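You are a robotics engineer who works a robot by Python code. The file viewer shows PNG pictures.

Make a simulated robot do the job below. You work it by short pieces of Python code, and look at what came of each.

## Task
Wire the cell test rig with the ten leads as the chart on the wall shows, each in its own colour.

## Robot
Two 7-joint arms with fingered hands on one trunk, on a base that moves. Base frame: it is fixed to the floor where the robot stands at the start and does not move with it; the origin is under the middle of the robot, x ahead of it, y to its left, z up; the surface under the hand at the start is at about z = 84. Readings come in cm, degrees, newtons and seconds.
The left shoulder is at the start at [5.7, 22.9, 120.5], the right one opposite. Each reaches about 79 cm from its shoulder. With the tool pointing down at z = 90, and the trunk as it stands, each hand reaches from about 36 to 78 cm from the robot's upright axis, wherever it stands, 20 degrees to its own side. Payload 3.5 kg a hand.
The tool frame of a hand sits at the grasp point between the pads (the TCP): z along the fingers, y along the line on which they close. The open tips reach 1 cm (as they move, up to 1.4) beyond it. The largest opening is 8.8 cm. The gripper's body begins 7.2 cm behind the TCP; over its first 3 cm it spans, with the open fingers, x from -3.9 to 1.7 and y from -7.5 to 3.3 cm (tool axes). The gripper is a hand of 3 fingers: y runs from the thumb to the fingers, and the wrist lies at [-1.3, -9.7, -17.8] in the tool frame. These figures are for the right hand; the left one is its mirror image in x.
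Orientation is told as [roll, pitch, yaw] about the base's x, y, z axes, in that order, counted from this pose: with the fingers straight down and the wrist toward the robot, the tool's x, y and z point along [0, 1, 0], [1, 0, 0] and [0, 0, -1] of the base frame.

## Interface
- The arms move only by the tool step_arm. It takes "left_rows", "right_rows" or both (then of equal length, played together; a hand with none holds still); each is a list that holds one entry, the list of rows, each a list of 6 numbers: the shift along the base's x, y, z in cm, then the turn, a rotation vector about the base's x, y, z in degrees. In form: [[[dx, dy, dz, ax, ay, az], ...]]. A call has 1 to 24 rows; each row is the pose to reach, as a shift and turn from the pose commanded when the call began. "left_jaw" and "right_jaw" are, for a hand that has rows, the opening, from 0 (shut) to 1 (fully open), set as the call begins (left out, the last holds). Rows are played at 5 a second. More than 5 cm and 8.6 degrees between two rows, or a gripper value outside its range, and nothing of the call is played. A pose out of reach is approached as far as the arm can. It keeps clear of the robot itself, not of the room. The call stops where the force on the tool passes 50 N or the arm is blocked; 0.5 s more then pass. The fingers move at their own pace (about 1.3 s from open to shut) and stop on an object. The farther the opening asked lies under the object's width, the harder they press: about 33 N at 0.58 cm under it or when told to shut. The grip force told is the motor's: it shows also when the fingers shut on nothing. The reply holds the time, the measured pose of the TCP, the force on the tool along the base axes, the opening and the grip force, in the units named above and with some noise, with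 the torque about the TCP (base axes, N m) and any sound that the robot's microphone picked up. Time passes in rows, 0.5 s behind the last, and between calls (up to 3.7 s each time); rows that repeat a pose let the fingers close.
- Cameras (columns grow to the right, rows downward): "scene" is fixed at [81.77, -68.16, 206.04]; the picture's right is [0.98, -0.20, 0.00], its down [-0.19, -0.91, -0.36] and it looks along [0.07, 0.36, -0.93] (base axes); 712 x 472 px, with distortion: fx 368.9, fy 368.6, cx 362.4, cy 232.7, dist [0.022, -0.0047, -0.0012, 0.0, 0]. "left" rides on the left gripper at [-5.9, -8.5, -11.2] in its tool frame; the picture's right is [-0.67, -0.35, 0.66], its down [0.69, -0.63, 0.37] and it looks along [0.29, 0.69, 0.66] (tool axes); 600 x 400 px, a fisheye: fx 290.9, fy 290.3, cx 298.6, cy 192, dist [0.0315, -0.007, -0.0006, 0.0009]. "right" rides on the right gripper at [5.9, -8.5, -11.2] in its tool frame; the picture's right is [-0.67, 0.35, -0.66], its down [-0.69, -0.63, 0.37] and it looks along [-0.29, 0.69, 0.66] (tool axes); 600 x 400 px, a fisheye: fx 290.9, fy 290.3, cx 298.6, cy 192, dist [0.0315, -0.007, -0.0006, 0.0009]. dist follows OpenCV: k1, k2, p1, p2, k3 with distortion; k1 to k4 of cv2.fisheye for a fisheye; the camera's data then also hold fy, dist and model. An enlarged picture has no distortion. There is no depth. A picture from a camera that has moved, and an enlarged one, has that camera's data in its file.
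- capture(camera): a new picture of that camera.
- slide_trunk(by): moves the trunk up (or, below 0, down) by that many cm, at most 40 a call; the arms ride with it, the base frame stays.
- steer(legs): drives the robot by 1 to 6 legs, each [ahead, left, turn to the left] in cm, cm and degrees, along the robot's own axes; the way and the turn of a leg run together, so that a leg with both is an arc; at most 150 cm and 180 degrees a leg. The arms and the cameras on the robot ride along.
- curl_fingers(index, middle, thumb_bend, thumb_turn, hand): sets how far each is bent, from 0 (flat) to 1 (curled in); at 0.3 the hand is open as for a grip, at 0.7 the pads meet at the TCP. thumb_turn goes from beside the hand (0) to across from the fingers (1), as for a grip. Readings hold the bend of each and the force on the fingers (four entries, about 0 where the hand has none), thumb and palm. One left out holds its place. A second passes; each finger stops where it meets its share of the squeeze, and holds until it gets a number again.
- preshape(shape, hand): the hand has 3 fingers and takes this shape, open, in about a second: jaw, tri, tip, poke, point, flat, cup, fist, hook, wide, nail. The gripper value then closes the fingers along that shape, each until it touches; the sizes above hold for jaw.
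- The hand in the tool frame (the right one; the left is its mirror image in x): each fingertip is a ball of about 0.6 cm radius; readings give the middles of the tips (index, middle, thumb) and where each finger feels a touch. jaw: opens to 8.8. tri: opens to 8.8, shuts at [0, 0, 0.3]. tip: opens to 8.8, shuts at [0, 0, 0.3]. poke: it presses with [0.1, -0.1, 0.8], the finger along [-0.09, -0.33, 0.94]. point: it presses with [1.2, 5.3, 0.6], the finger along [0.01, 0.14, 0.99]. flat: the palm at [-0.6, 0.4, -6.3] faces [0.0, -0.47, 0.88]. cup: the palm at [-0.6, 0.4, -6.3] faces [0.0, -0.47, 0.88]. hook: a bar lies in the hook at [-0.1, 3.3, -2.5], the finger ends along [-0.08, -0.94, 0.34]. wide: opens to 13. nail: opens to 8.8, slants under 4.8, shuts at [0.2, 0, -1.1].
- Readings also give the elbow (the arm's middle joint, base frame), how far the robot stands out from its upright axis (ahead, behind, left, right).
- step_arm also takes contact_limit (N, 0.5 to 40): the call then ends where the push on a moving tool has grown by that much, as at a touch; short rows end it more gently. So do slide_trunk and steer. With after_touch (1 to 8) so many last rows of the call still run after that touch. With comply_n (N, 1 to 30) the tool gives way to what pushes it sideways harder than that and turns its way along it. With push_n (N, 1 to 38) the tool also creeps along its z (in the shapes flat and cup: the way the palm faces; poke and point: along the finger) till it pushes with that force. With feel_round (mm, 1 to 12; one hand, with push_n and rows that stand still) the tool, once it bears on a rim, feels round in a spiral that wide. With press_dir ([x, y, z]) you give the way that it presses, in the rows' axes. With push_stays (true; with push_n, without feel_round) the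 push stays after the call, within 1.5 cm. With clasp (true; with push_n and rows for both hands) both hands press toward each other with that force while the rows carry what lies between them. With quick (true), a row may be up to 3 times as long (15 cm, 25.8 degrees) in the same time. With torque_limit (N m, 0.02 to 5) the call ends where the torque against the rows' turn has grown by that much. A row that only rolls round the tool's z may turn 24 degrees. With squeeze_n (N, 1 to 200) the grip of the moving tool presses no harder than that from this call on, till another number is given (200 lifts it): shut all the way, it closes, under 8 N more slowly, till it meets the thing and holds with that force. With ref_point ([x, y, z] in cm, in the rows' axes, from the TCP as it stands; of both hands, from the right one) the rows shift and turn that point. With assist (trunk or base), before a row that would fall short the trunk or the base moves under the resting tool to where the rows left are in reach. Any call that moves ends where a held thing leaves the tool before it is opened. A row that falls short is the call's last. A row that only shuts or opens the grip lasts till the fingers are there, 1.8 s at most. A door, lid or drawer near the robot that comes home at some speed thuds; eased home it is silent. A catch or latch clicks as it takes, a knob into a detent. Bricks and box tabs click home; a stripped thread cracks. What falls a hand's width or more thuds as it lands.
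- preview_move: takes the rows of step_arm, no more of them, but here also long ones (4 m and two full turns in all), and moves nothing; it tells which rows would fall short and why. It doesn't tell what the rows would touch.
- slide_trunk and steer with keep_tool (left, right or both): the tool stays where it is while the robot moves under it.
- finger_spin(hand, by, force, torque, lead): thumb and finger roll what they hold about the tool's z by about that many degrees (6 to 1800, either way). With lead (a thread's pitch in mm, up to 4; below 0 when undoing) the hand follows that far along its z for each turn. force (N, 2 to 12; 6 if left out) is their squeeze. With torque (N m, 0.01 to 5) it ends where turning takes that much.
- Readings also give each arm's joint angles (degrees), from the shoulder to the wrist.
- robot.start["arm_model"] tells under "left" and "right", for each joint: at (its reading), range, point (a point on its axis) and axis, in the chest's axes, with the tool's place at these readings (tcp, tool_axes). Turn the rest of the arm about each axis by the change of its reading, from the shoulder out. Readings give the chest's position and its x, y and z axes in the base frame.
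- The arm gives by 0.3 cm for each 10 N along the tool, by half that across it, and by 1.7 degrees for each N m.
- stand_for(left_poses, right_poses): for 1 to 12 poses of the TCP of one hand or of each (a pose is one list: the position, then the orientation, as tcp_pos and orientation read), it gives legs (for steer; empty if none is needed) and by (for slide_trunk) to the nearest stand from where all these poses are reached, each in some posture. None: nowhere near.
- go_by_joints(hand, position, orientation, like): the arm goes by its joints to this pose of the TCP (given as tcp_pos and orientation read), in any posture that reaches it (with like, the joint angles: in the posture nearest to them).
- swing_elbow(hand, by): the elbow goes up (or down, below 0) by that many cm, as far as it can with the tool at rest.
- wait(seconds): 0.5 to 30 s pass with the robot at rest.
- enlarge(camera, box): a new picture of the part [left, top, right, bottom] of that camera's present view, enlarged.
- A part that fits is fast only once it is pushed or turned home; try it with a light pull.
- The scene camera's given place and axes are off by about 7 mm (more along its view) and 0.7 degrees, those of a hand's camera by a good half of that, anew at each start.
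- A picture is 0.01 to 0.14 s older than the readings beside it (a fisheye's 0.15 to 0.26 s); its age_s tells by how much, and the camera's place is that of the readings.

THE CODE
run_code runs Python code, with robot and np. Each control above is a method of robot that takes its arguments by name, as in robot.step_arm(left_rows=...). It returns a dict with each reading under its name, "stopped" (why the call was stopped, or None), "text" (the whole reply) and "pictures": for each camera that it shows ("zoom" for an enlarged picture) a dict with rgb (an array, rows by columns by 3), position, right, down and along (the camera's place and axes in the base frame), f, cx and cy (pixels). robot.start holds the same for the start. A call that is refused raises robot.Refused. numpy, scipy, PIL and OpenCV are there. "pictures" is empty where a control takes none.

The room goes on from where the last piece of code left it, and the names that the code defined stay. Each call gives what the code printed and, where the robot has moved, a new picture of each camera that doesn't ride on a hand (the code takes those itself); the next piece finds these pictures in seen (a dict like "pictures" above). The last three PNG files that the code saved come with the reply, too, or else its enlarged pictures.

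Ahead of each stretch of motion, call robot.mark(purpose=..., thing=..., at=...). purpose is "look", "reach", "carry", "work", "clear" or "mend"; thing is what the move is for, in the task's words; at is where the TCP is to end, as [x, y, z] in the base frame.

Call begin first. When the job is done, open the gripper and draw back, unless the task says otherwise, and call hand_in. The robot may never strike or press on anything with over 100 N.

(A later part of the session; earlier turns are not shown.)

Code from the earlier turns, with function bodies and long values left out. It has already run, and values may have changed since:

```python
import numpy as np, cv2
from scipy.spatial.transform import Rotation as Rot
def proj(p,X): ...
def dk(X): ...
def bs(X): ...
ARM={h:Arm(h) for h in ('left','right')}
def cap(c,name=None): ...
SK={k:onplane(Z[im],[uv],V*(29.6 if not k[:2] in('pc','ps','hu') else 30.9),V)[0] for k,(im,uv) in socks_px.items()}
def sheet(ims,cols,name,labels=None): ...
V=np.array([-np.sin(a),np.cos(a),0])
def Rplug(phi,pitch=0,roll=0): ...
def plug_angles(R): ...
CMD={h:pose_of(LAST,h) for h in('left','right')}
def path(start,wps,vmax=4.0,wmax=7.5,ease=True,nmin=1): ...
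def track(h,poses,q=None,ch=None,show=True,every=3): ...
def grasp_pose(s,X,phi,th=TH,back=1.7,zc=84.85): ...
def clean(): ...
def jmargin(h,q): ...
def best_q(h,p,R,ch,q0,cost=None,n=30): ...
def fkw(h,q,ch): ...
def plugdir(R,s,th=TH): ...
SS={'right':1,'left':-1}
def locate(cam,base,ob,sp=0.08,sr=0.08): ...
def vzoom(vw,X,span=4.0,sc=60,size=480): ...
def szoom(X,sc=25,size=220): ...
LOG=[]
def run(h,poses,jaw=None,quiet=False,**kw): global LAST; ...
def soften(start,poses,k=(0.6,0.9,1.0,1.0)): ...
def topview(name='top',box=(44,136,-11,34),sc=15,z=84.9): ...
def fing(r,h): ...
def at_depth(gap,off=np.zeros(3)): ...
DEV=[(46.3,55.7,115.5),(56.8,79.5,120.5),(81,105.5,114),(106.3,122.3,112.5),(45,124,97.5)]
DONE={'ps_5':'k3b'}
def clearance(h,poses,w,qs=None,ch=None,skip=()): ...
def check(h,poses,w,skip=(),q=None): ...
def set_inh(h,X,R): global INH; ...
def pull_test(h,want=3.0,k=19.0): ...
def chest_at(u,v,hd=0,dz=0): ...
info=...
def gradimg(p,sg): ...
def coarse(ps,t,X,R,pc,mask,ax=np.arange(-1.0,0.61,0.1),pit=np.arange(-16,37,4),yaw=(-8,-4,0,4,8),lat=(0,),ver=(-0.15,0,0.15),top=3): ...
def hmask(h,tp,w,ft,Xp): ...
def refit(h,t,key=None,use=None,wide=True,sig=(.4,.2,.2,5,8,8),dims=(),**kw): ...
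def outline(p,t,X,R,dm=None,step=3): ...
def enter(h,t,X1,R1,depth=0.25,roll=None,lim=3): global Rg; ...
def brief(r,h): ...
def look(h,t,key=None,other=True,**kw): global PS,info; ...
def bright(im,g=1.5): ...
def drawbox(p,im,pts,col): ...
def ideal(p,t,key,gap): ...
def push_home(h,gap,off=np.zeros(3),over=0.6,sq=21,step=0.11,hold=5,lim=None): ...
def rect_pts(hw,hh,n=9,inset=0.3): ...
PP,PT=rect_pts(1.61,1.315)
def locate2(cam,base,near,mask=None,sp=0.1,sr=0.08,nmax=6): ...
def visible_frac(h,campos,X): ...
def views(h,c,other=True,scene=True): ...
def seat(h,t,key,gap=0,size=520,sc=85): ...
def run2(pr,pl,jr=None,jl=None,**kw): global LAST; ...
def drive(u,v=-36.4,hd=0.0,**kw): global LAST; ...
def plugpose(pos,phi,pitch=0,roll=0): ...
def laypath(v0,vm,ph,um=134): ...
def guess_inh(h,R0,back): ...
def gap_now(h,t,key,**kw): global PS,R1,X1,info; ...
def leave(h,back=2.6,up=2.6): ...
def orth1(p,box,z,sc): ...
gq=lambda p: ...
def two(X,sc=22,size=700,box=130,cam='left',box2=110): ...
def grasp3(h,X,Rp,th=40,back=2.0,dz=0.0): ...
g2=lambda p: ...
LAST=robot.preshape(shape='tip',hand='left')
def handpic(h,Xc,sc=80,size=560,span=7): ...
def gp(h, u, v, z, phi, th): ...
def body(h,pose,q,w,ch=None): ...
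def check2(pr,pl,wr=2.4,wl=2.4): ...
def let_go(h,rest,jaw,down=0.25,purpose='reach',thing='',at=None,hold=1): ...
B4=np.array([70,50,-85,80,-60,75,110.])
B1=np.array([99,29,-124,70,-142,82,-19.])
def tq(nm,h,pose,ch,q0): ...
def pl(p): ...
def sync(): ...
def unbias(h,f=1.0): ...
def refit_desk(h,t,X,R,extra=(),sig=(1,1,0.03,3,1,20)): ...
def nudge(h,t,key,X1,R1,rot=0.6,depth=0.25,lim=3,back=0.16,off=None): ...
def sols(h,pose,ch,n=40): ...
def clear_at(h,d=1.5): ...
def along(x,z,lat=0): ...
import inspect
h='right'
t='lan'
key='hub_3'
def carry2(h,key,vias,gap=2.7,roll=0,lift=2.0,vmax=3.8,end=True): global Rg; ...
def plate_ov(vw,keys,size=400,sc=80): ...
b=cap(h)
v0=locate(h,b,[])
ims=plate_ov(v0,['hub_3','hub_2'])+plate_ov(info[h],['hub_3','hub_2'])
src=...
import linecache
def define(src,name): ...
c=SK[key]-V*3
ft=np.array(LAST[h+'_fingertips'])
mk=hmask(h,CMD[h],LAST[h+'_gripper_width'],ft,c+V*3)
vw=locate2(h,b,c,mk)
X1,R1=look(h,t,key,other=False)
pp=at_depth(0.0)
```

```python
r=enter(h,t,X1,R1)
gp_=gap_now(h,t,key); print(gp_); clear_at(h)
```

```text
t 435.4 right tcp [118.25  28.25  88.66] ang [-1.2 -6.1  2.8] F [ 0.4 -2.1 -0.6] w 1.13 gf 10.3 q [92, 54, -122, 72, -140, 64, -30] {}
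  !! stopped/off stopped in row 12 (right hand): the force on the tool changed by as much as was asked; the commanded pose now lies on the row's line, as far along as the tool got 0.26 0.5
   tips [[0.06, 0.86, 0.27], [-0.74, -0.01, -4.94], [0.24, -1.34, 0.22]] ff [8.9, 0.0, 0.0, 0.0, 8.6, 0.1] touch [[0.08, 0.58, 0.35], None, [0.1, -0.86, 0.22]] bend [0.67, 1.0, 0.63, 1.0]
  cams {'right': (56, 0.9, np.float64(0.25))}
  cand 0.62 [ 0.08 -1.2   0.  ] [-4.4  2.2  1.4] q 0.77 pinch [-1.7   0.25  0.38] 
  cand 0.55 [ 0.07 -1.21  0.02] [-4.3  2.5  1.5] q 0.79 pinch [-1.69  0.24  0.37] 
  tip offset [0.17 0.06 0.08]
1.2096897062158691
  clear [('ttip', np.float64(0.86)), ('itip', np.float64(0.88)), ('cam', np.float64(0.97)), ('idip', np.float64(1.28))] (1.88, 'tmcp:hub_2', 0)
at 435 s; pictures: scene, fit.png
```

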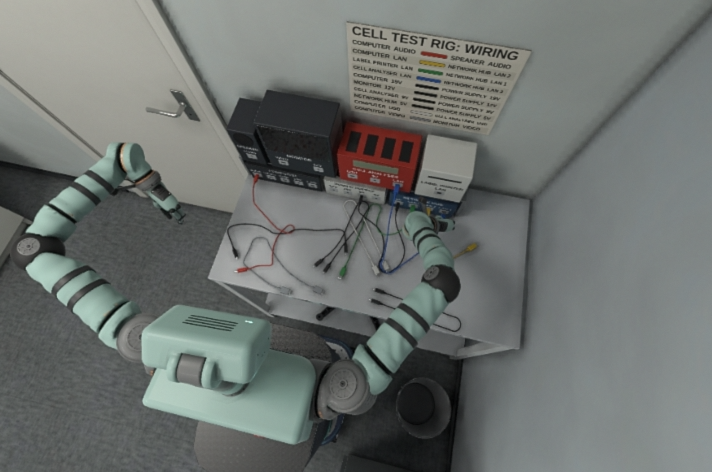

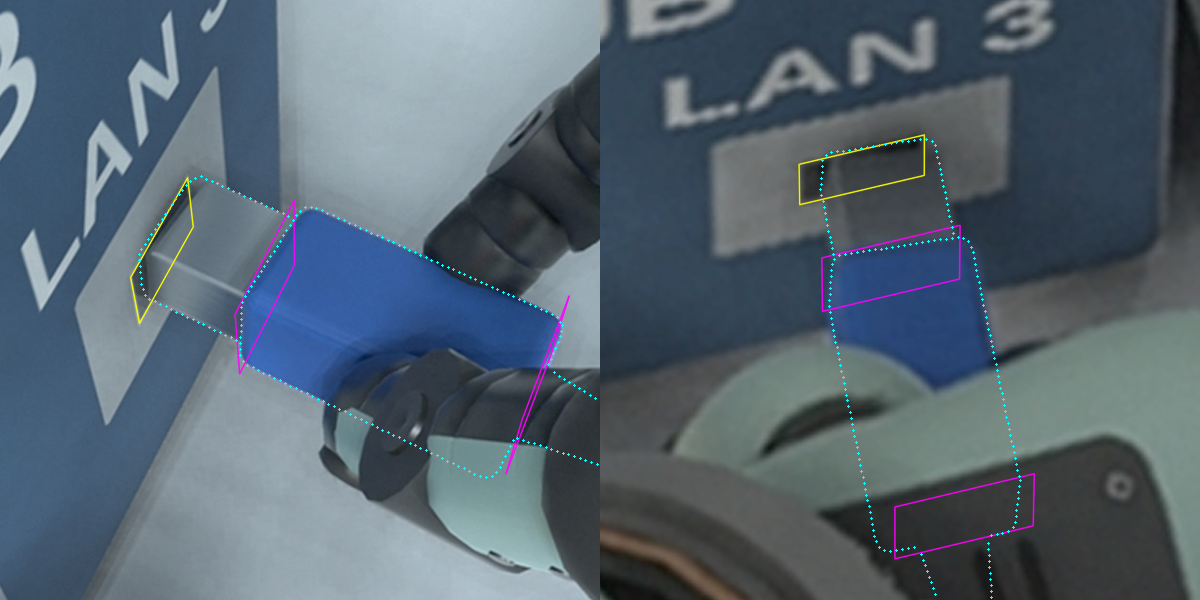

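```python
r=nudge(h,t,key,X1,R1,off=[0.17,0,0.06])
gp_=gap_now(h,t,key); print(gp_); clear_at(h)
```

```text
t 438.0 right tcp [118.28  28.4   88.62] ang [ 1.1 -7.5  2. ] F [ 0.  -2.9  0. ] w 1.11 gf 9.6 q [92, 54, -122, 72, -139, 63, -33] {}
   tips [[0.06, 0.86, 0.27], [-0.74, -0.01, -4.94], [0.09, -1.26, 0.17]] ff [9.2, 0.0, 0.0, 0.0, 8.8, 0.1] touch [[0.07, 0.63, 0.34], None, [0.07, -0.88, 0.16]] bend [0.66, 1.0, 0.64, 1.0]
  cams {'right': (59, 1.0, np.float64(0.34))}
  cand 0.61 [ 0.02 -1.07 -0.07] [-4.8 -7.8 -2.8] q 0.69 pinch [-1.72  0.16  0.17] 
  cand 0.46 [-0.01 -1.04 -0.01] [-1.5 -2.3 -0.2] q 0.66 pinch [-1.71  0.23  0.26] 
  tip offset [ 0.13  0.19 -0.24]
1.065024380694584
  clear [('itip', np.float64(0.58)), ('ttip', np.float64(0.66)), ('cam', np.float64(0.75)), ('idip', np.float64(0.92))] (1.9, 'tmcp:hub_2', 0)
at 438 s; pictures: scene, fit.png
```

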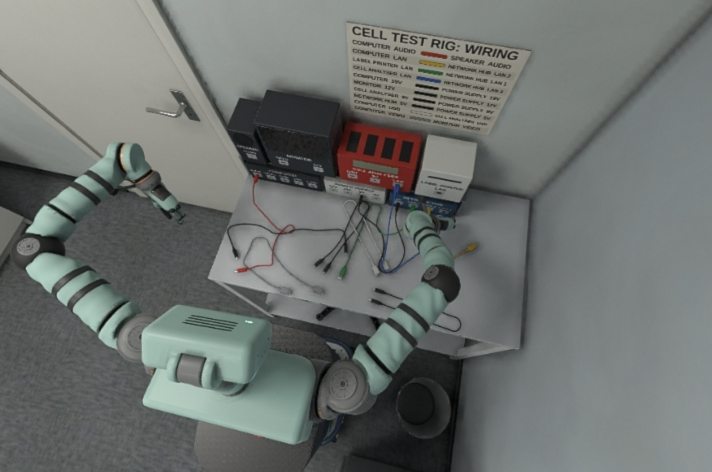

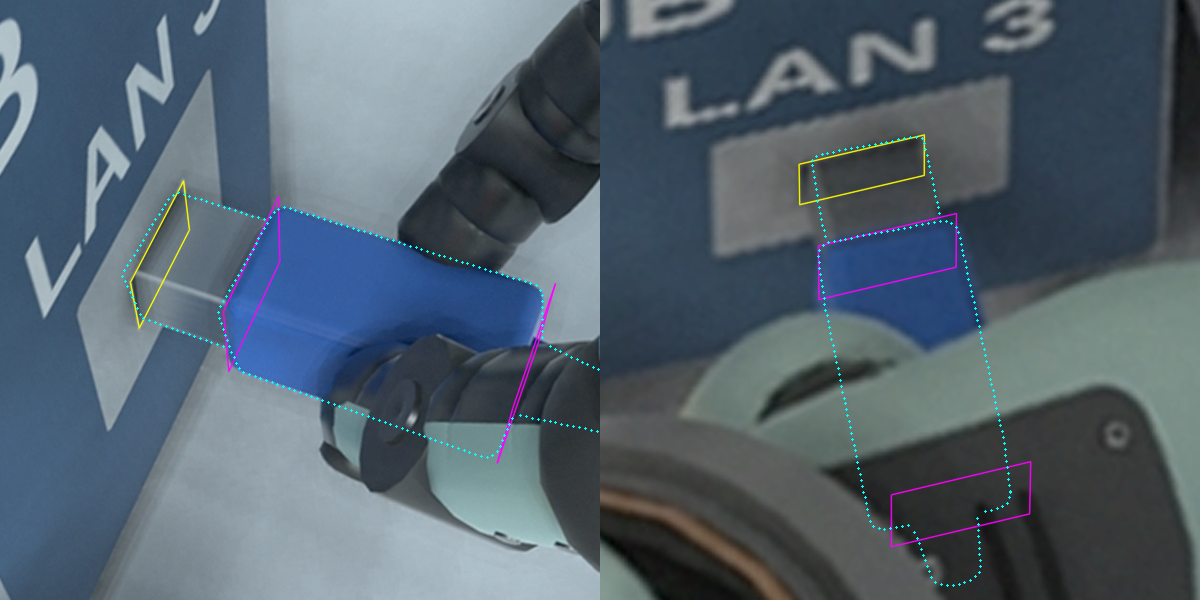

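```python
r=push_home(h,1.05,over=0.6,sq=21); print(r.get('heard'))
```

```text
t 442.5 right tcp [118.31  29.52  88.74] ang [ 1.1 -7.9  2. ] F [  0.8 -17.1   0.9] w 0.88 gf 21.2 q [91, 51, -121, 66, -136, 62, -37] {}
   tips [[-0.13, 1.01, 0.35], [-0.74, -0.01, -4.94], [-0.16, -1.2, 0.13]] ff [19.7, 0.0, 0.0, 0.0, 20.5, 0.1] touch [[0.05, 0.8, 0.28], None, [-0.17, -0.67, 0.06]] bend [0.66, 1.0, 0.64, 1.0]
   mean [  0.59 -16.68   1.18]
None
at 443 s; pictures: scene
```

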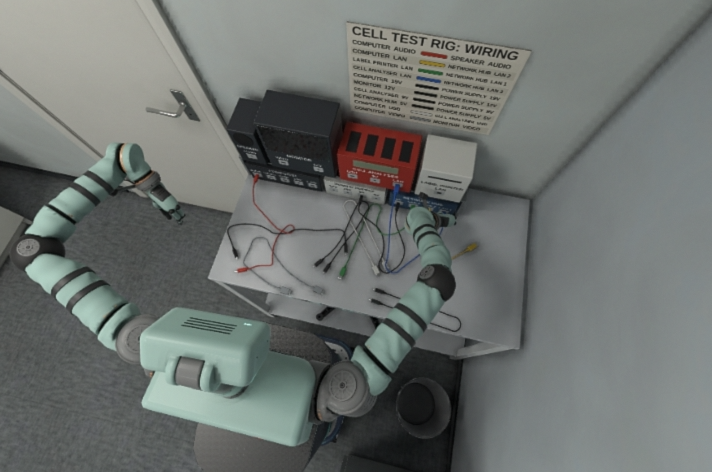

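```python
print(r['text'][:900])
seat(h,t,key,gap=0)
```

```text
clock: 442.5
left_tcp_pos: [37.3, -15.17, 108.04]
left_orientation: [-14.7, 0.1, -39.8]
left_wrist_force: [1.0, -0.6, -0.5]
left_mean force: [-0.36, -0.41, 0.21]
left_moment: [-0.03, -0.01, 0.01]
left_gripper_width: 2.18
left_gripper_force: 0.0
left_shape: tip
left_bend: [0.57, 0.93, 0.6, 1.0]
left_finger forces: [0.0, 0.0, 0.0, 0.1, 0.1, 0.0]
left_fingertips: [[0.01, 1.85, 0.34], [0.71, -0.34, -4.03], [0.05, -1.88, 0.26]]
left_joint angles: [95.5, 90.7, -92.4, 89.2, -75.4, 116.9, 56.2]
left_elbow: [16.87, -27.98, 128.21]
right_tcp_pos: [119.69, -23.29, 88.74]
right_orientation: [32.1, 2.0, -24.2]
right_wrist_force: [-6.5, -15.8, 0.9]
right_mean force: [-6.52, -15.36, 1.18]
right_moment: [-0.04, -0.01, -0.04]
right_gripper_width: 0.88
right_gripper_force: 21.2
right_shape: tip
right_bend: [0.66, 1.0, 0.64, 1.0]
right_finger forces: [19.7, 0.0, 0.0, 0.0, 20.5, 0.1]
right_fingertips: [[-0.
  cam 60 0.94 [ 0.05 -0.2   0.21  0.01  0.06  0.07]
at 443 s; pictures: fit.png
```

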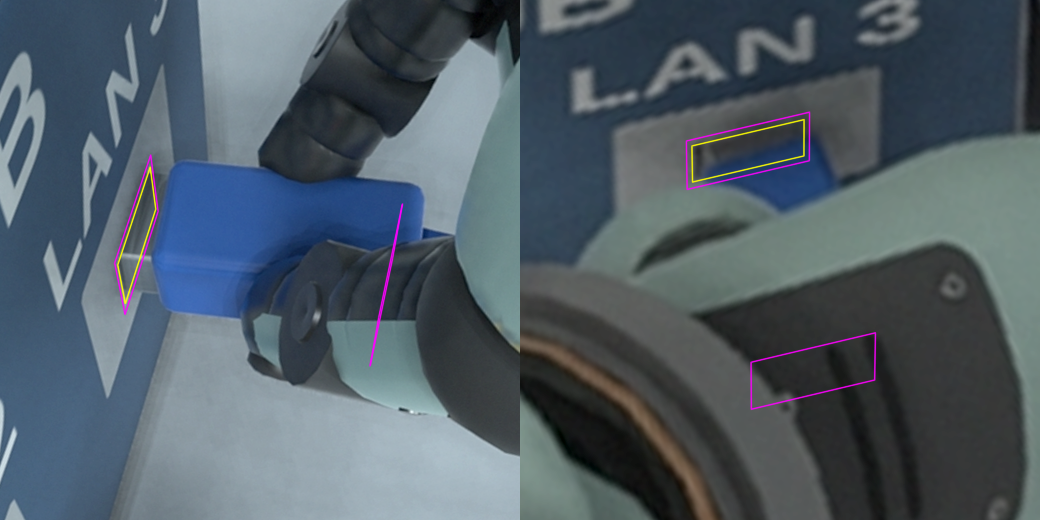

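```python
set_inh(h,SK[key]-V*0.4,Rplug(0,0,0))
gp_=gap_now(h,t,key,ax=np.arange(-0.2,0.21,0.1),pit=(-8,-4,0,4),yaw=(-4,0,4),top=3); print(gp_); clear_at(h,0.2)
for l in LOG:
    if l.get('heard'): print(l['clock'],l['heard'],{hh:dk(l.get(hh+'_mean force',l[hh+'_wrist_force'])).round(1) for hh in('left','right')})
```

```text
cams {'right': (59, 0.9, np.float64(0.29))}
  cand 0.34 [ 0.07 -0.36  0.02] [ 2.6 -5.6 -1.2] q 0.51 pinch [-0.89  0.29  0.08] 
  cand 0.29 [ 0.07 -0.34  0.02] [ 3.6 -3.8 -1.2] q 0.51 pinch [-0.9   0.31  0.11] 
  cand 0.28 [ 0.17 -0.64 -0.12] [ 2.4 -3.9  1.7] q 0.41 pinch [-0.62  0.39  0.25] 
  tip offset [ 0.01  0.9  -0.11]
0.35904298234500737
  clear [('itip', np.float64(0.23)), ('ttip', np.float64(0.31)), ('cam', np.float64(0.4)), ('idip', np.float64(0.57))] (1.9, 'tmcp:hub_2', 0)
40.3 snap {'left': array([-0.2, -0.5, -0.1]), 'right': array([-0.5, -8.6,  0.9])}
63.6 snap {'left': array([ 0.2, -0.2,  0.1]), 'right': array([  0.2, -12.1,   3.2])}
91.1 snap {'left': array([0.5, 0.2, 0.2]), 'right': array([  0.1, -12.2,   1. ])}
195.1 snap {'left': array([-0.3,  0.1,  0.1]), 'right': array([  0.4, -13.9,   0.3])}
345.1 snap {'left': array([ 0.2, -0.2,  0. ]), 'right': array([  0.1, -11.7,   0.6])}
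397.9 snap {'left': array([ -0.3, -13.2,   0.8]), 'right': array([-0. , -0.3,  0.2])}
at 443 s; pictures: fit.png
```

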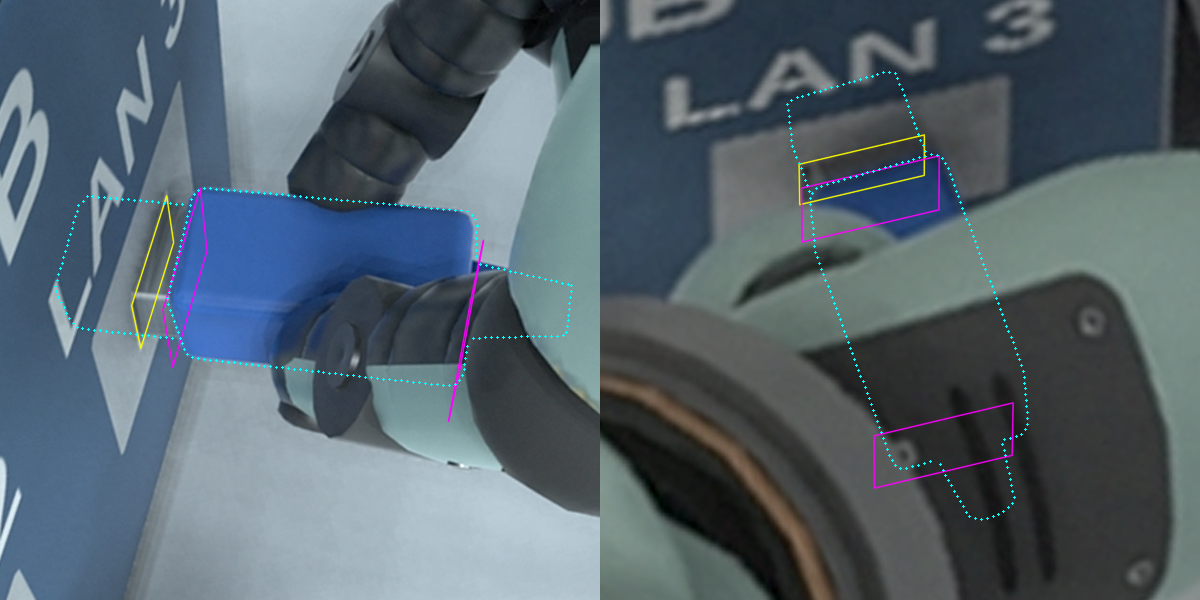

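```python
def rework(h,key,dyaw,dpitch,back=0.3,fwd=0.2,sq=25,off=np.zeros(3)):
    c=CMD[h]; piv=SK[key]+V*0.5; rv=Rot.from_matrix(Rplug(dyaw,dpitch)).as_rotvec()
    def P(f,dv):
        Rf=Rot.from_rotvec(f*rv).as_matrix(); return (piv+Rf@(c[0]-piv)+V*dv+off*f,Rf@c[1])
    ps=[P(0.15,-back*0.6),P(0.5,-back),P(0.85,-back),P(1,-back*0.8)]+[P(1,x) for x in np.arange(-back*0.8+0.08,fwd+0.01,0.08)]+[P(1,fwd)]*3
    r=run(h,ps,jaw=0,squeeze_n=sq); fing(r,h); print('   mean',dk(r.get(h+'_mean force',[0,0,0])))
    if not r['stopped']: CMD[h]=ps[-1]
    return r
print(plug_angles(Rplug(-2.5,4.5)))
r=rework(h,key,-2.5,4.5)
seat(h,t,key,gap=0)
```

```text
[-2.5  4.5  0. ]
Traceback (most recent call last):
  File "code213", line 10, in <module>
    r=rework(h,key,-2.5,4.5)
  File "code213", line 6, in rework
    r=run(h,ps,jaw=0,squeeze_n=sq); fing(r,h); print('   mean',dk(r.get(h+'_mean force',[0,0,0])))
  File "code30", line 10, in run
    r=robot.step_arm(**a,**kw); LAST=r; LOG.append({k:v for k,v in r.items() if k!='pictures'})
Refused: row 1 steps farther than a row can; nothing moved
at 443 s; pictures: scene
```

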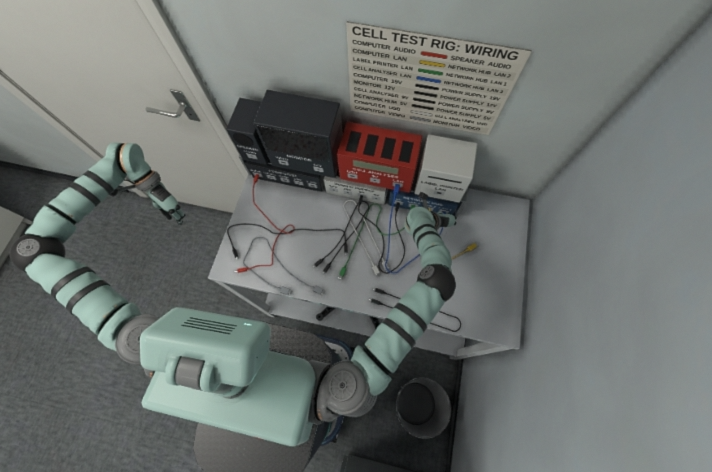

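```python
def rework(h,key,dyaw,dpitch,back=0.3,fwd=0.2,sq=25,off=np.zeros(3),droll=0):
    c=CMD[h]; piv=SK[key]+V*0.5; rv=Rot.from_matrix(Rplug(dyaw,dpitch,droll)@Rplug(0).T).as_rotvec(); assert np.degrees(np.linalg.norm(rv))<12
    def P(f,dv):
        Rf=Rot.from_rotvec(f*rv).as_matrix(); return (piv+Rf@(c[0]-piv)+V*dv+off*f,Rf@c[1])
    ps=[P(0.15,-back*0.6),P(0.5,-back),P(0.85,-back),P(1,-back*0.8)]+[P(1,x) for x in np.arange(-back*0.8+0.08,fwd+0.01,0.08)]+[P(1,fwd)]*3
    print('   shift',dk(ps[-1][0]-c[0])); assert np.linalg.norm(ps[-1][0]-c[0])<1.0
    r=run(h,ps,jaw=0,squeeze_n=sq); fing(r,h); print('   mean',dk(r.get(h+'_mean force',[0,0,0])))
    if not r['stopped']: CMD[h]=ps[-1]
    return r
r=rework(h,key,-2.5,4.5)
seat(h,t,key,gap=0)
```

```text
shift [-0.08  0.17 -0.14]
t 445.0 right tcp [118.17  29.72  88.48] ang [-1.3 -3.2  1.9] F [ -0.4 -15.    1.2] w 0.89 gf 25.3 q [90, 51, -121, 67, -141, 63, -28] {'heard': 'snap'}
   tips [[-0.13, 1.01, 0.35], [-0.74, -0.01, -4.94], [0.0, -1.08, 0.06]] ff [23.3, 0.0, 0.0, 0.1, 23.5, 0.0] touch [[0.04, 0.66, 0.28], None, [-0.02, -0.69, 0.22]] bend [0.66, 1.0, 0.64, 1.0]
   mean [ -0.83 -14.84   1.29]
  cam 59 1.0 [ 0.07 -0.19  0.15  0.02  0.04  0.03]
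at 445 s; pictures: scene, fit.png
```

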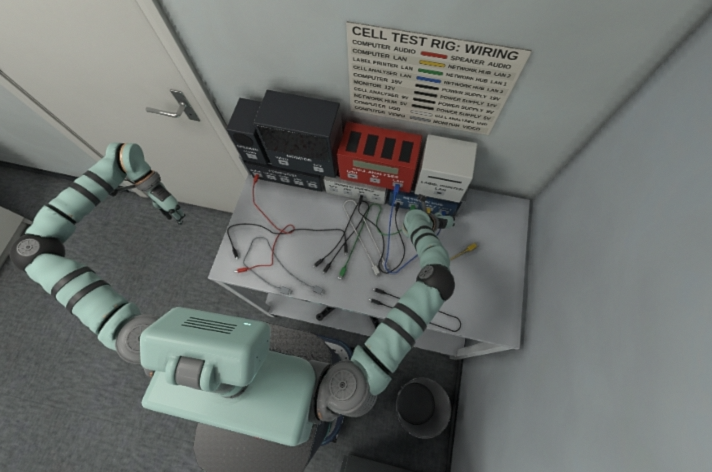

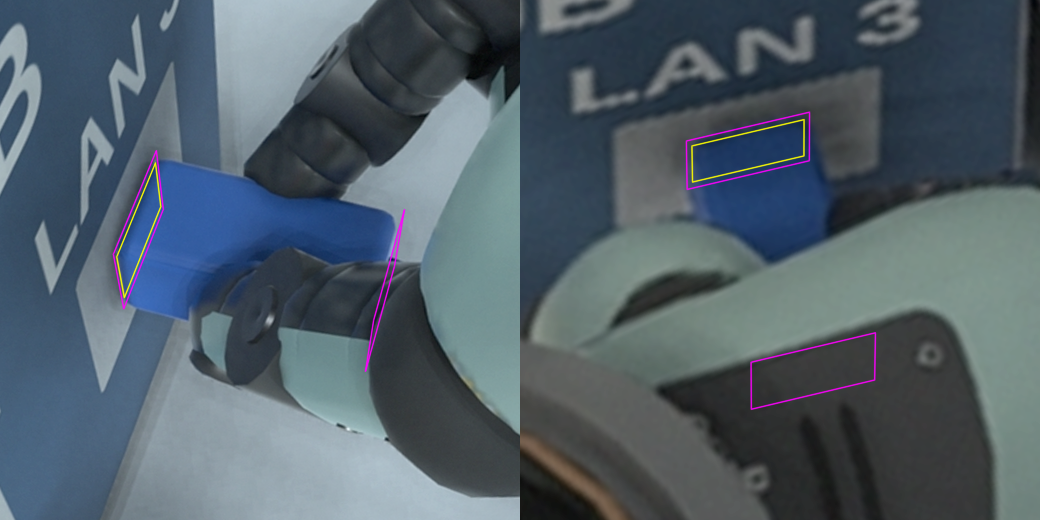

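```python
r=pull_test(h,k=19)
seat(h,t,key,gap=0)
T=topview()
```

```text
t 446.4 right tcp [118.17  29.6   88.4 ] ang [-1.1 -3.1  1.7] F [ 1.3  2.2 -0.4] w 0.83 gf 25.7 q [91, 52, -122, 70, -143, 64, -26] {}
   pull 0.94 [ 1.43  1.09 -0.05]
  cam 57 0.97 [ 0.07 -0.23  0.21  0.02  0.05  0.04]
at 446 s; pictures: scene, fit.png, top.png
```

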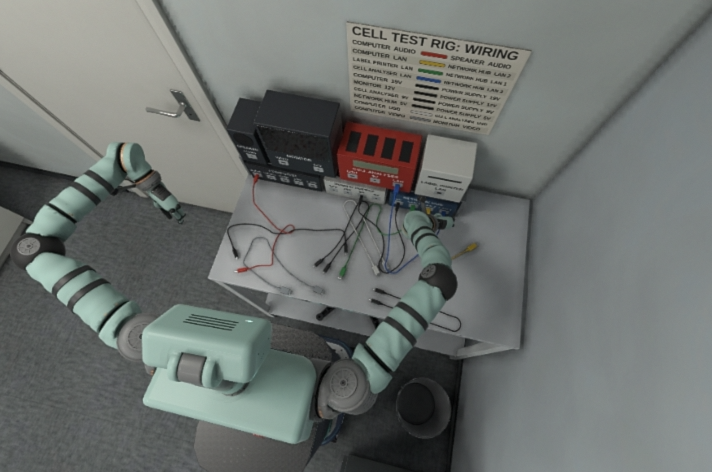

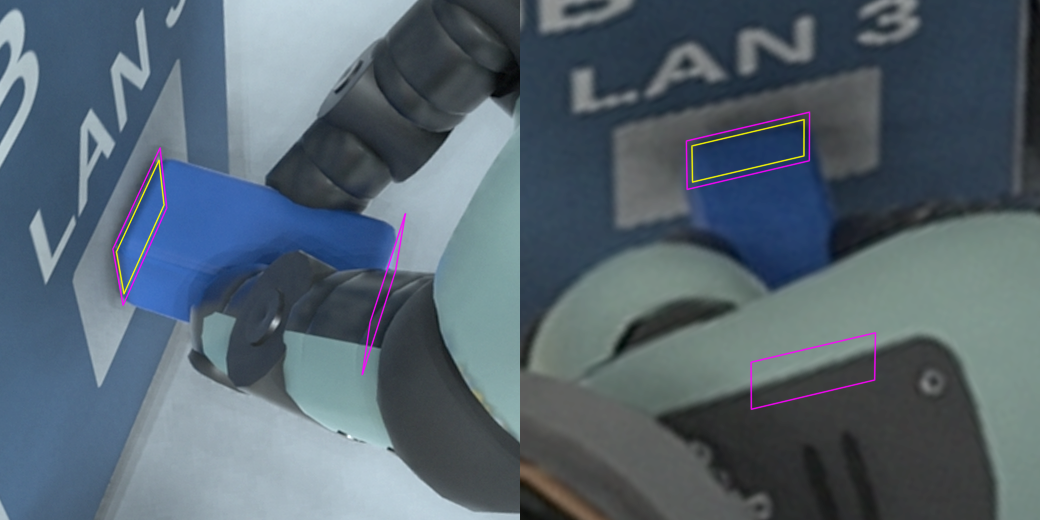

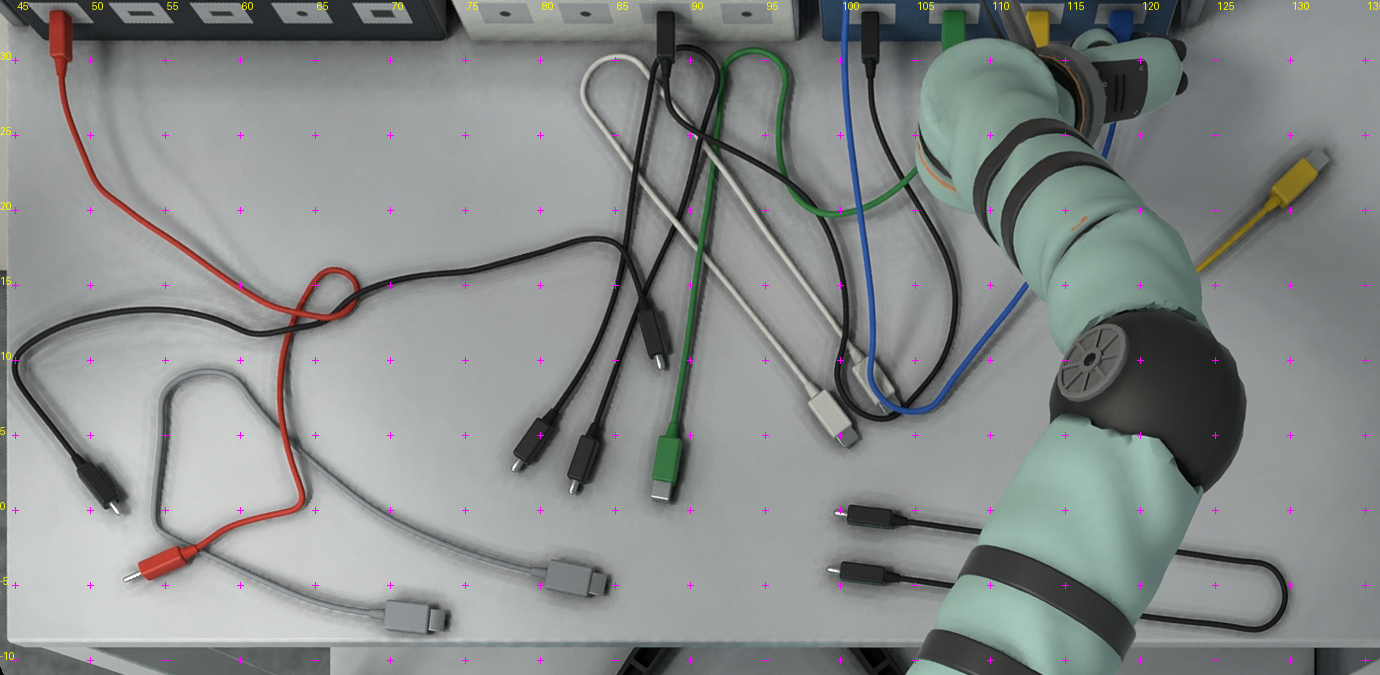

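```python
DONE['hub_3']='b1'
print(LAST['trunk travel left (down, up)'],LAST['chest position'],LAST['chest axes'],LAST['stands out'],LAST['robot x, y, heading'],ARM['right'].rng,DEV)
```

```text
[-26.0, 19.5] [54.73, -65.21, 118.39] [[0.4199, 0.9014, -0.1054], [-0.9065, 0.4222, -0.0002], [0.0443, 0.0957, 0.9944]] [67.2, 25.3, 56.8, 45.5] [54.58, -65.92, 64.8] [[ -66.  170.]
 [ -23.  147.]
 [-147.  147.]
 [   2.  144.]
 [-164.  164.]
 [-164.  164.]
 [-172.  172.]] [(46.3, 55.7, 115.5), (56.8, 79.5, 120.5), (81, 105.5, 114), (106.3, 122.3, 112.5), (45, 124, 97.5)]
at 446 s; pictures: none, as the robot has not moved
```

```python
def gpose(s,u,v,z,phi,th=42,back=2.1): return grasp_pose(s,bs([u,v,0]),phi,th=th,back=back,zc=z)
def report(nm,hh,pose,ub,n=30):
    ch=chest_at(ub,-36.4); ss=sols(hh,pose,ch,n=n); print(nm,hh,'base',ub)
    for q in ss:
        res=clearance(hh,[pose],2.3,[q],ch=ch); print('    ',q.round(0),'marg',jmargin(hh,q).min().round(0),dk(fkw(hh,q,ch)[2])[[3,5]].round(0).tolist(),{k:v[:2] for k,v in res.items() if k in('dev','desk','plugs')})
report('w2 s=-1','right',gpose(-1,103,7.8,84.85,214),77.4)
report('w2 s=+1','right',gpose(1,103,7.8,84.85,214),77.4)
report('w1 s=+1','right',gpose(1,100,5.3,84.85,214),77.4)
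report('w1 left','left',gpose(-1,100,5.3,84.85,214),77.4)
report('w1 left 94','left',gpose(-1,94,2,84.85,200),77.4)
for k in ['pc_usb','ca_usb','ps_19','pc_19']:
    s_=dk(SK[k]); report(k+' s=-1','right',gpose(-1,s_[0],s_[1],s_[2],0),77.4)
```

```text
w2 s=-1 right base 77.4
     [  96.   30. -119.   77.  128. -120.  148.] marg 24.0 [[104.0, 0.0, 118.0], [88.0, 13.0, 99.0]] {'dev': (13.25, 'fore'), 'desk': (0.64, 'idip'), 'plugs': (9.69, 'cam:ps_5')}
     [  96.   30. -120.   77. -132.  119. -113.] marg 27.0 [[104.0, 0.0, 118.0], [88.0, 13.0, 99.0]] {'dev': (13.24, 'fore'), 'desk': (0.64, 'idip'), 'plugs': (9.69, 'cam:ps_5')}
     [  40.  -14.    8.   76.  -11. -147.   88.] marg 9.0 [[92.0, -14.0, 94.0], [88.0, 13.0, 99.0]] {'dev': (13.25, 'fore'), 'desk': (0.64, 'idip'), 'plugs': (9.69, 'cam:ps_5')}
     [ 40. -13.   6.  76.  50. 149. 148.] marg 10.0 [[93.0, -14.0, 94.0], [88.0, 13.0, 99.0]] {'dev': (13.25, 'fore'), 'desk': (0.64, 'idip'), 'plugs': (9.69, 'cam:ps_5')}
w2 s=+1 right base 77.4
w1 s=+1 right base 77.4
     [  81.   30. -107.   39.  -86.  132.   39.] marg 32.0 [[106.0, -1.0, 111.0], [100.0, 23.0, 97.0]] {'dev': (3.3, 'wrist'), 'desk': (0.75, 'tip2'), 'plugs': (-0.57, 'wrist:ca_lan')}
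     [  88.   25. -132.   38. -151. -126.  -56.] marg 13.0 [[104.0, -0.0, 113.0], [100.0, 23.0, 97.0]] {'dev': (3.3, 'wrist'), 'desk': (0.75, 'tip2'), 'plugs': (-0.57, 'wrist:ca_lan')}
w1 left left base 77.4
     [ 71.   2. -67.  48. 122. -51.   5.] marg 25.0 [[61.0, -4.0, 104.0], [84.0, 12.0, 97.0]] {'dev': (14.15, 'wrist'), 'desk': (0.75, 'tip2'), 'plugs': (11.29, 'flange:ps_5')}
     [  89.    3. -107.   48.  -16.   36.  137.] marg 26.0 [[63.0, -2.0, 111.0], [84.0, 12.0, 97.0]] {'dev': (14.15, 'wrist'), 'desk': (0.75, 'tip2'), 'plugs': (11.29, 'flange:ps_5')}
     [  98.   -1. -126.   48. -139.  -38.  -43.] marg 21.0 [[66.0, -2.0, 114.0], [84.0, 12.0, 97.0]] {'dev': (14.15, 'wrist'), 'desk': (0.75, 'tip2'), 'plugs': (11.29, 'flange:ps_5')}
w1 left 94 left base 77.4
     [  85.   12. -100.   57.  -33.   48.  130.] marg 35.0 [[59.0, -1.0, 111.0], [80.0, 13.0, 97.0]] {'dev': (13.67, 'wrist'), 'desk': (0.75, 'tip2'), 'plugs': (12.32, 'flange:ps_5')}
     [  99.    5. -127.   56. -141.  -49.  -49.] marg 20.0 [[63.0, -1.0, 116.0], [80.0, 13.0, 97.0]] {'dev': (13.67, 'wrist'), 'desk': (0.75, 'tip2'), 'plugs': (12.32, 'flange:ps_5')}
     [ 64.   7. -58.  57. 122. -70.   3.] marg 30.0 [[58.0, -5.0, 102.0], [80.0, 13.0, 97.0]] {'dev': (13.67, 'wrist'), 'desk': (0.75, 'tip2'), 'plugs': (12.32, 'flange:ps_5')}
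pc_usb s=-1 right base 77.4
ca_usb s=-1 right base 77.4
     [ 73.  44. -54.  80.  92. -50. -46.] marg 64.0 [[114.0, -3.0, 112.0], [95.0, 18.0, 115.0]] {'dev': (1.47, 'ttip'), 'desk': (16.55, 'idip'), 'plugs': (9.76, 'flange:ca_lan')}
     [ 112.   46. -122.   80.   -4.   10.   61.] marg 25.0 [[110.0, -3.0, 129.0], [95.0, 18.0, 115.0]] {'dev': (1.47, 'ttip'), 'desk': (16.55, 'idip'), 'plugs': (9.76, 'flange:ca_lan')}
     [ 66. -17.  41.  80. 152. 111.  35.] marg 6.0 [[89.0, -7.0, 103.0], [95.0, 18.0, 115.0]] {'dev': (1.47, 'ttip'), 'desk': (12.54, 'elbow'), 'plugs': (9.76, 'flange:ca_lan')}
     [ 117.   43. -130.   80. -141.  -12. -146.] marg 17.0 [[108.0, -3.0, 130.0], [95.0, 18.0, 115.0]] {'dev': (1.47, 'ttip'), 'desk': (16.55, 'idip'), 'plugs': (9.76, 'flange:ca_lan')}
     [ 84.  49. -74.  80. -99.  36. 114.] marg 58.0 [[115.0, -3.0, 118.0], [95.0, 18.0, 115.0]] {'dev': (1.47, 'ttip'), 'desk': (16.55, 'idip'), 'plugs': (9.76, 'flange:ca_lan')}
ps_19 s=-1 right base 77.4
     [ 69.  37. -67.  70.  87. -31. -55.] marg 60.0 [[111.0, -3.0, 108.0], [93.0, 18.0, 102.0]] {'dev': (1.46, 'ttip'), 'desk': (4.01, 'idip'), 'plugs': (0.95, 'tip2:ps_5')}
     [  93.   38. -111.   70.  -15.    3.   63.] marg 36.0 [[108.0, -1.0, 118.0], [93.0, 18.0, 102.0]] {'dev': (1.46, 'ttip'), 'desk': (4.01, 'idip'), 'plugs': (0.95, 'tip2:ps_5')}
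     [  74.   39.  -76.   70. -102.   25.  113.] marg 59.0 [[111.0, -3.0, 110.0], [93.0, 18.0, 102.0]] {'dev': (1.46, 'ttip'), 'desk': (4.01, 'idip'), 'plugs': (0.95, 'tip2:ps_5')}
     [  95.   37. -115.   70. -148.   -4. -157.] marg 15.0 [[108.0, -0.0, 119.0], [93.0, 18.0, 102.0]] {'dev': (1.46, 'ttip'), 'desk': (4.01, 'idip'), 'plugs': (0.95, 'tip2:ps_5')}
     [  89.   39. -104.   70.  -62.    6.  103.] marg 43.0 [[109.0, -1.0, 117.0], [93.0, 18.0, 102.0]] {'dev': (1.46, 'ttip'), 'desk': (4.01, 'idip'), 'plugs': (0.95, 'tip2:ps_5')}
pc_19 s=-1 right base 77.4
     [  99.    4. -124.   40.  -13.    7.   83.] marg 23.0 [[91.0, -1.0, 116.0], [75.0, 18.0, 103.0]] {'dev': (1.44, 'ttip'), 'desk': (4.01, 'idip'), 'plugs': (11.37, 'ipip:pc_audio')}
     [ 86.   8. -86.  41.  91. -22. -46.] marg 31.0 [[94.0, -1.0, 111.0], [75.0, 18.0, 102.0]] {'dev': (1.44, 'ttip'), 'desk': (4.01, 'idip'), 'plugs': (11.37, 'ipip:pc_audio')}
     [  85.    8.  -85.   41. -101.   23.  123.] marg 31.0 [[94.0, -2.0, 111.0], [75.0, 18.0, 103.0]] {'dev': (1.44, 'ttip'), 'desk': (4.01, 'idip'), 'plugs': (11.37, 'ipip:pc_audio')}
     [ 102.    1. -134.   40. -140.   -8. -131.] marg 13.0 [[90.0, -2.0, 117.0], [75.0, 18.0, 102.0]] {'dev': (1.44, 'ttip'), 'desk': (4.01, 'idip'), 'plugs': (11.37, 'ipip:pc_audio')}
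at 446 s; pictures: none, as the robot has not moved
```

```python
def rq(nm,hh,pose,ub,q0,v=-36.4):
    ch=chest_at(ub,v); q,ok=best_q(hh,*pose,ch,q0)
    if not ok: print(nm,hh,ub,'--'); return
    res=clearance(hh,[pose],2.3,[q],ch=ch); print(nm,hh,ub,q.round(0),'marg',jmargin(hh,q).min().round(0),dk(fkw(hh,q,ch)[2])[[3,5]].round(0).tolist(),{k:v[:2] for k,v in res.items() if k in('dev','plugs')})
def ipose(hh,k,th=42): s_=dk(SK[k]); return gpose(SS[hh],s_[0],s_[1]+0.4,s_[2],0,th=th)
for k in['ca_usb','ps_19','ps_12','mon_12','pc_lan','pc_19']:
    for ub in(80,75,70): rq(k,'left',ipose('left',k),ub,B1)
for k in['ps_19','ps_12','mon_12','pc_lan']:
    for ub in(77,73,70,66,63): rq(k,'right',ipose('right',k),ub,B1)
for ub in(80,77,73,70):
    rq('w2','left',gpose(-1,103,7.8,84.85,214),ub,[89,3,-107,48,-16,36,137]); rq('w1','left',gpose(-1,100,5.3,84.85,214),ub,[89,3,-107,48,-16,36,137]); rq('w1b','left',gpose(-1,94,2,84.85,200),ub,[89,3,-107,48,-16,36,137])
for ub in(77,70):
    for th in(42,35,28): rq('K1b th%d'%th,'right',gpose(1,87.7,10.3,84.85,195,th=th),ub,B4)
    rq('K2a','right',gpose(1,78.7,3.4,84.85,145),ub,B4); rq('g1','right',gpose(1,88.2,1.8,84.85,174),ub,B4)
```

```text
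ca_usb left 80 --
ca_usb left 75 --
ca_usb left 70 --
ps_19 left 80 --
ps_19 left 75 --
ps_19 left 70 --
ps_12 left 80 --
ps_12 left 75 --
ps_12 left 70 --
mon_12 left 80 [ 113.   13. -117.   57. -132.   98.  -36.] marg 30.0 [[64.0, -1.0, 125.0], [84.0, 17.0, 113.0]] {'dev': (1.02, 'itip'), 'plugs': (16.24, 'tip2:ps_5')}
mon_12 left 75 [ 110.    2. -115.   41. -133.  102.  -44.] marg 25.0 [[64.0, -3.0, 122.0], [84.0, 17.0, 113.0]] {'dev': (1.02, 'itip'), 'plugs': (16.24, 'tip2:ps_5')}
mon_12 left 70 --
pc_lan left 80 [  98.   10. -121.   52. -137.   89.  -25.] marg 26.0 [[63.0, -1.0, 117.0], [80.0, 17.0, 101.0]] {'dev': (1.01, 'itip'), 'plugs': (11.37, 'flange:ps_5')}
pc_lan left 75 [  96.   -0. -119.   36. -136.   91.  -33.] marg 23.0 [[63.0, -2.0, 114.0], [80.0, 17.0, 101.0]] {'dev': (1.01, 'itip'), 'plugs': (11.37, 'flange:ps_5')}
pc_lan left 70 --
pc_19 left 80 [  99.   19. -123.   62. -139.   86.  -21.] marg 24.0 [[59.0, 0.0, 118.0], [75.0, 17.0, 101.0]] {'dev': (1.0, 'itip'), 'plugs': (11.43, 'ipip:pc_audio')}
pc_19 left 75 [  98.   10. -121.   52. -138.   89.  -25.] marg 26.0 [[58.0, -1.0, 117.0], [75.0, 17.0, 101.0]] {'dev': (1.0, 'itip'), 'plugs': (11.43, 'ipip:pc_audio')}
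pc_19 left 70 [  96.    0. -119.   37. -136.   91.  -33.] marg 23.0 [[58.0, -2.0, 114.0], [75.0, 17.0, 101.0]] {'dev': (1.0, 'itip'), 'plugs': (11.43, 'ipip:pc_audio')}
ps_19 right 77 [  97.    4. -120.   44. -137.   91.  -29.] marg 27.0 [[91.0, -1.0, 115.0], [74.0, 17.0, 101.0]] {'dev': (1.02, 'itip'), 'plugs': (1.07, 'idip:ps_5')}
ps_19 right 73 [  98.   12. -122.   54. -138.   89.  -24.] marg 25.0 [[90.0, -0.0, 117.0], [74.0, 17.0, 101.0]] {'dev': (1.02, 'itip'), 'plugs': (1.07, 'idip:ps_5')}
ps_19 right 70 [  99.   17. -123.   60. -139.   87.  -21.] marg 24.0 [[90.0, 0.0, 118.0], [74.0, 17.0, 101.0]] {'dev': (1.02, 'itip'), 'plugs': (1.07, 'idip:ps_5')}
ps_19 right 66 [  99.   23. -124.   66. -141.   84.  -19.] marg 23.0 [[89.0, 0.0, 119.0], [74.0, 17.0, 101.0]] {'dev': (1.02, 'itip'), 'plugs': (1.07, 'idip:ps_5')}
ps_19 right 63 [  99.   27. -125.   69. -142.   82.  -17.] marg 22.0 [[88.0, 0.0, 120.0], [74.0, 17.0, 101.0]] {'dev': (1.02, 'itip'), 'plugs': (1.07, 'idip:ps_5')}
ps_12 right 77 --
ps_12 right 73 [  96.    2. -120.   39. -137.   91.  -32.] marg 25.0 [[86.0, -2.0, 114.0], [69.0, 17.0, 101.0]] {'dev': (1.01, 'itip'), 'plugs': (6.25, 'idip:ps_5')}
ps_12 right 70 [  98.    8. -121.   49. -137.   90.  -27.] marg 26.0 [[86.0, -1.0, 116.0], [69.0, 17.0, 101.0]] {'dev': (1.01, 'itip'), 'plugs': (6.25, 'idip:ps_5')}
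ps_12 right 66 [  99.   15. -123.   58. -138.   87.  -22.] marg 24.0 [[85.0, -0.0, 118.0], [69.0, 17.0, 101.0]] {'dev': (1.01, 'itip'), 'plugs': (6.25, 'idip:ps_5')}
ps_12 right 63 [  99.   20. -123.   63. -140.   86.  -20.] marg 24.0 [[84.0, 0.0, 118.0], [69.0, 17.0, 101.0]] {'dev': (1.01, 'itip'), 'plugs': (6.25, 'idip:ps_5')}
mon_12 right 77 --
mon_12 right 73 [ 111.    3. -115.   42. -133.  101.  -43.] marg 26.0 [[84.0, -2.0, 122.0], [64.0, 17.0, 113.0]] {'dev': (1.02, 'itip'), 'plugs': (16.36, 'itip:ps_5')}
mon_12 right 70 [ 112.   10. -116.   53. -132.  100.  -38.] marg 31.0 [[84.0, -2.0, 124.0], [64.0, 17.0, 113.0]] {'dev': (1.02, 'itip'), 'plugs': (16.36, 'itip:ps_5')}
mon_12 right 66 [ 113.   17. -118.   62. -133.   97.  -34.] marg 29.0 [[84.0, -1.0, 126.0], [64.0, 17.0, 113.0]] {'dev': (1.02, 'itip'), 'plugs': (16.36, 'itip:ps_5')}
mon_12 right 63 [ 113.   22. -119.   68. -134.   95.  -31.] marg 28.0 [[83.0, -1.0, 127.0], [64.0, 17.0, 113.0]] {'dev': (1.02, 'itip'), 'plugs': (16.36, 'itip:ps_5')}
pc_lan right 77 --
pc_lan right 73 --
pc_lan right 70 --
pc_lan right 66 [  95.   -1. -119.   35. -137.   92.  -34.] marg 22.0 [[78.0, -2.0, 114.0], [61.0, 17.0, 101.0]] {'dev': (1.01, 'itip'), 'plugs': (13.22, 'flange:pc_audio')}
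pc_lan right 63 [  97.    6. -120.   46. -137.   90.  -28.] marg 27.0 [[78.0, -1.0, 115.0], [61.0, 17.0, 101.0]] {'dev': (1.01, 'itip'), 'plugs': (13.22, 'flange:pc_audio')}
w2 left 80 [ 85.  -3. -97.  32. -32.  48. 137.] marg 20.0 [[68.0, -4.0, 109.0], [87.0, 15.0, 97.0]] {'dev': (11.65, 'wrist'), 'plugs': (9.02, 'flange:ps_5')}
w1 left 80 [  90.    9. -108.   56.  -13.   33.  134.] marg 32.0 [[63.0, -1.0, 112.0], [84.0, 12.0, 97.0]] {'dev': (14.15, 'wrist'), 'plugs': (11.29, 'flange:ps_5')}
w1b left 80 [  85.   16. -101.   63.  -32.   47.  129.] marg 39.0 [[59.0, -1.0, 112.0], [80.0, 13.0, 97.0]] {'dev': (13.67, 'wrist'), 'plugs': (12.32, 'flange:ps_5')}
w2 left 77 --
w1 left 77 [  89.    2. -107.   47.  -16.   36.  137.] marg 25.0 [[63.0, -2.0, 111.0], [84.0, 12.0, 97.0]] {'dev': (14.15, 'wrist'), 'plugs': (11.29, 'flange:ps_5')}
w1b left 77 [ 85.  11. -99.  56. -33.  48. 131.] marg 34.0 [[59.0, -1.0, 111.0], [80.0, 13.0, 97.0]] {'dev': (13.67, 'wrist'), 'plugs': (12.32, 'flange:ps_5')}
w2 left 73 --
w1 left 73 [ 85.  -9. -98.  28. -33.  46. 140.] marg 14.0 [[64.0, -5.0, 109.0], [84.0, 12.0, 97.0]] {'dev': (14.15, 'wrist'), 'plugs': (11.29, 'flange:ps_5')}
w1b left 73 [ 84.   2. -95.  44. -40.  53. 132.] marg 25.0 [[59.0, -3.0, 109.0], [80.0, 13.0, 97.0]] {'dev': (13.67, 'wrist'), 'plugs': (12.32, 'flange:ps_5')}
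w2 left 70 --
w1 left 70 --
w1b left 70 [ 83.  -7. -91.  29. -46.  60. 130.] marg 16.0 [[60.0, -5.0, 108.0], [80.0, 13.0, 97.0]] {'dev': (13.67, 'wrist'), 'plugs': (12.32, 'flange:ps_5')}
K1b th42 right 77 --
K1b th35 right 77 --
K1b th28 right 77 [ 78.  25. -84.  37. -81. 108.  69.] marg 35.0 [[104.0, -1.0, 110.0], [94.0, 24.0, 100.0]] {'dev': (2.45, 'wrist'), 'plugs': (1.47, 'wrist:ca_lan')}
K2a right 77 [  82.   47. -105.   90.  -23.   33.  127.] marg 42.0 [[114.0, -3.0, 115.0], [95.0, 10.0, 97.0]] {'dev': (16.34, 'wrist'), 'plugs': (12.28, 'wrist:ca_lan')}
g1 right 77 [ 65.  46. -75.  74. -72.  86. 108.] marg 64.0 [[115.0, -6.0, 108.0], [99.0, 16.0, 97.0]] {'dev': (10.73, 'wrist'), 'plugs': (6.19, 'wrist:ca_lan')}
K1b th42 right 70 --
K1b th35 right 70 --
K1b th28 right 70 [ 77.  34. -86.  40. -81. 111.  62.] marg 38.0 [[101.0, -2.0, 111.0], [94.0, 24.0, 100.0]] {'dev': (2.45, 'wrist'), 'plugs': (1.47, 'wrist:ca_lan')}
K2a right 70 [ 75.  57. -98.  91. -34.  42. 125.] marg 47.0 [[112.0, -6.0, 114.0], [95.0, 10.0, 97.0]] {'dev': (16.34, 'wrist'), 'plugs': (12.28, 'wrist:ca_lan')}
g1 right 70 [ 62.  52. -74.  72. -73.  94.  99.] marg 70.0 [[112.0, -8.0, 109.0], [99.0, 16.0, 97.0]] {'dev': (10.73, 'wrist'), 'plugs': (6.19, 'wrist:ca_lan')}
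at 446 s; pictures: none, as the robot has not moved
```

```python
lv=leave(h)
hov=gp(h,101.0,8.5,90.5,0,28)
ps=lv+path(lv[-1],[gp(h,116,17,96,0,36),gp(h,109,9,97,0,28),hov],ease=False,vmax=3.6); ps=soften(CMD[h],ps,k=(0.7,1,1))
tr=track(h,ps); print(check(h,ps,2.7,skip=('hub_3',)))
for pz in [gp(h,100.3,11.6,85.2,0,28),gp(h,109,13,88,0,28)]: rq('A',h,pz,77.4,tr[-1][0])
sheet([gq(szoom(bs([102,10,85]),40,640))],1,'fit'); clean()
```

```text
0 True [  90.   51. -121.   69. -143.   64.  -28.] elb [115.  -4. 120.] wr [108.  18. 102.]
3 True [  93.   56. -121.   76. -146.   68.  -27.] elb [116.  -5. 122.] wr [108.  16. 104.]
6 True [ 103.   70. -124.  105. -157.   82.  -25.] elb [121.  -9. 128.] wr [107.   8. 109.]
9 True [ 110.   72. -126.  127. -158.   99.  -26.] elb [121. -11. 130.] wr [102.   0. 112.]
12 True [ 109.   55. -124.  126. -152.  104.  -15.] elb [114.  -5. 129.] wr [ 94.  -1. 109.]
15 True [ 108.   45. -127.  122. -148.  100.   -6.] elb [110.  -2. 128.] wr [ 91.  -1. 106.]
  check 16 rows {'dev': (1.19, 'ttip', 0), 'desk': (4.39, 'tip2', 0), 'wall': (14.79, 'ttip', 0), 'plugs': (0.86, 'tip2:hub_2', 1), 'arm': (39.26, 'wrist', 14)} | ik ok True [ 108.   45. -127.  122. -148.  100.   -6.] | every row is in reach
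True
A right 77.4 [ 104.   38. -129.  110. -146.   93.   -5.] marg 18.0 [[107.0, -1.0, 124.0], [91.0, 2.0, 101.0]] {'dev': (18.14, 'cam'), 'plugs': (14.45, 'itip:hub_5')}
A right 77.4 [ 105.   55. -131.  114. -152.   89.  -13.] marg 12.0 [[115.0, -4.0, 126.0], [99.0, 3.0, 103.0]] {'dev': (16.74, 'cam'), 'plugs': (11.85, 'cam:ca_lan')}
at 446 s; pictures: scene, fit.png
```

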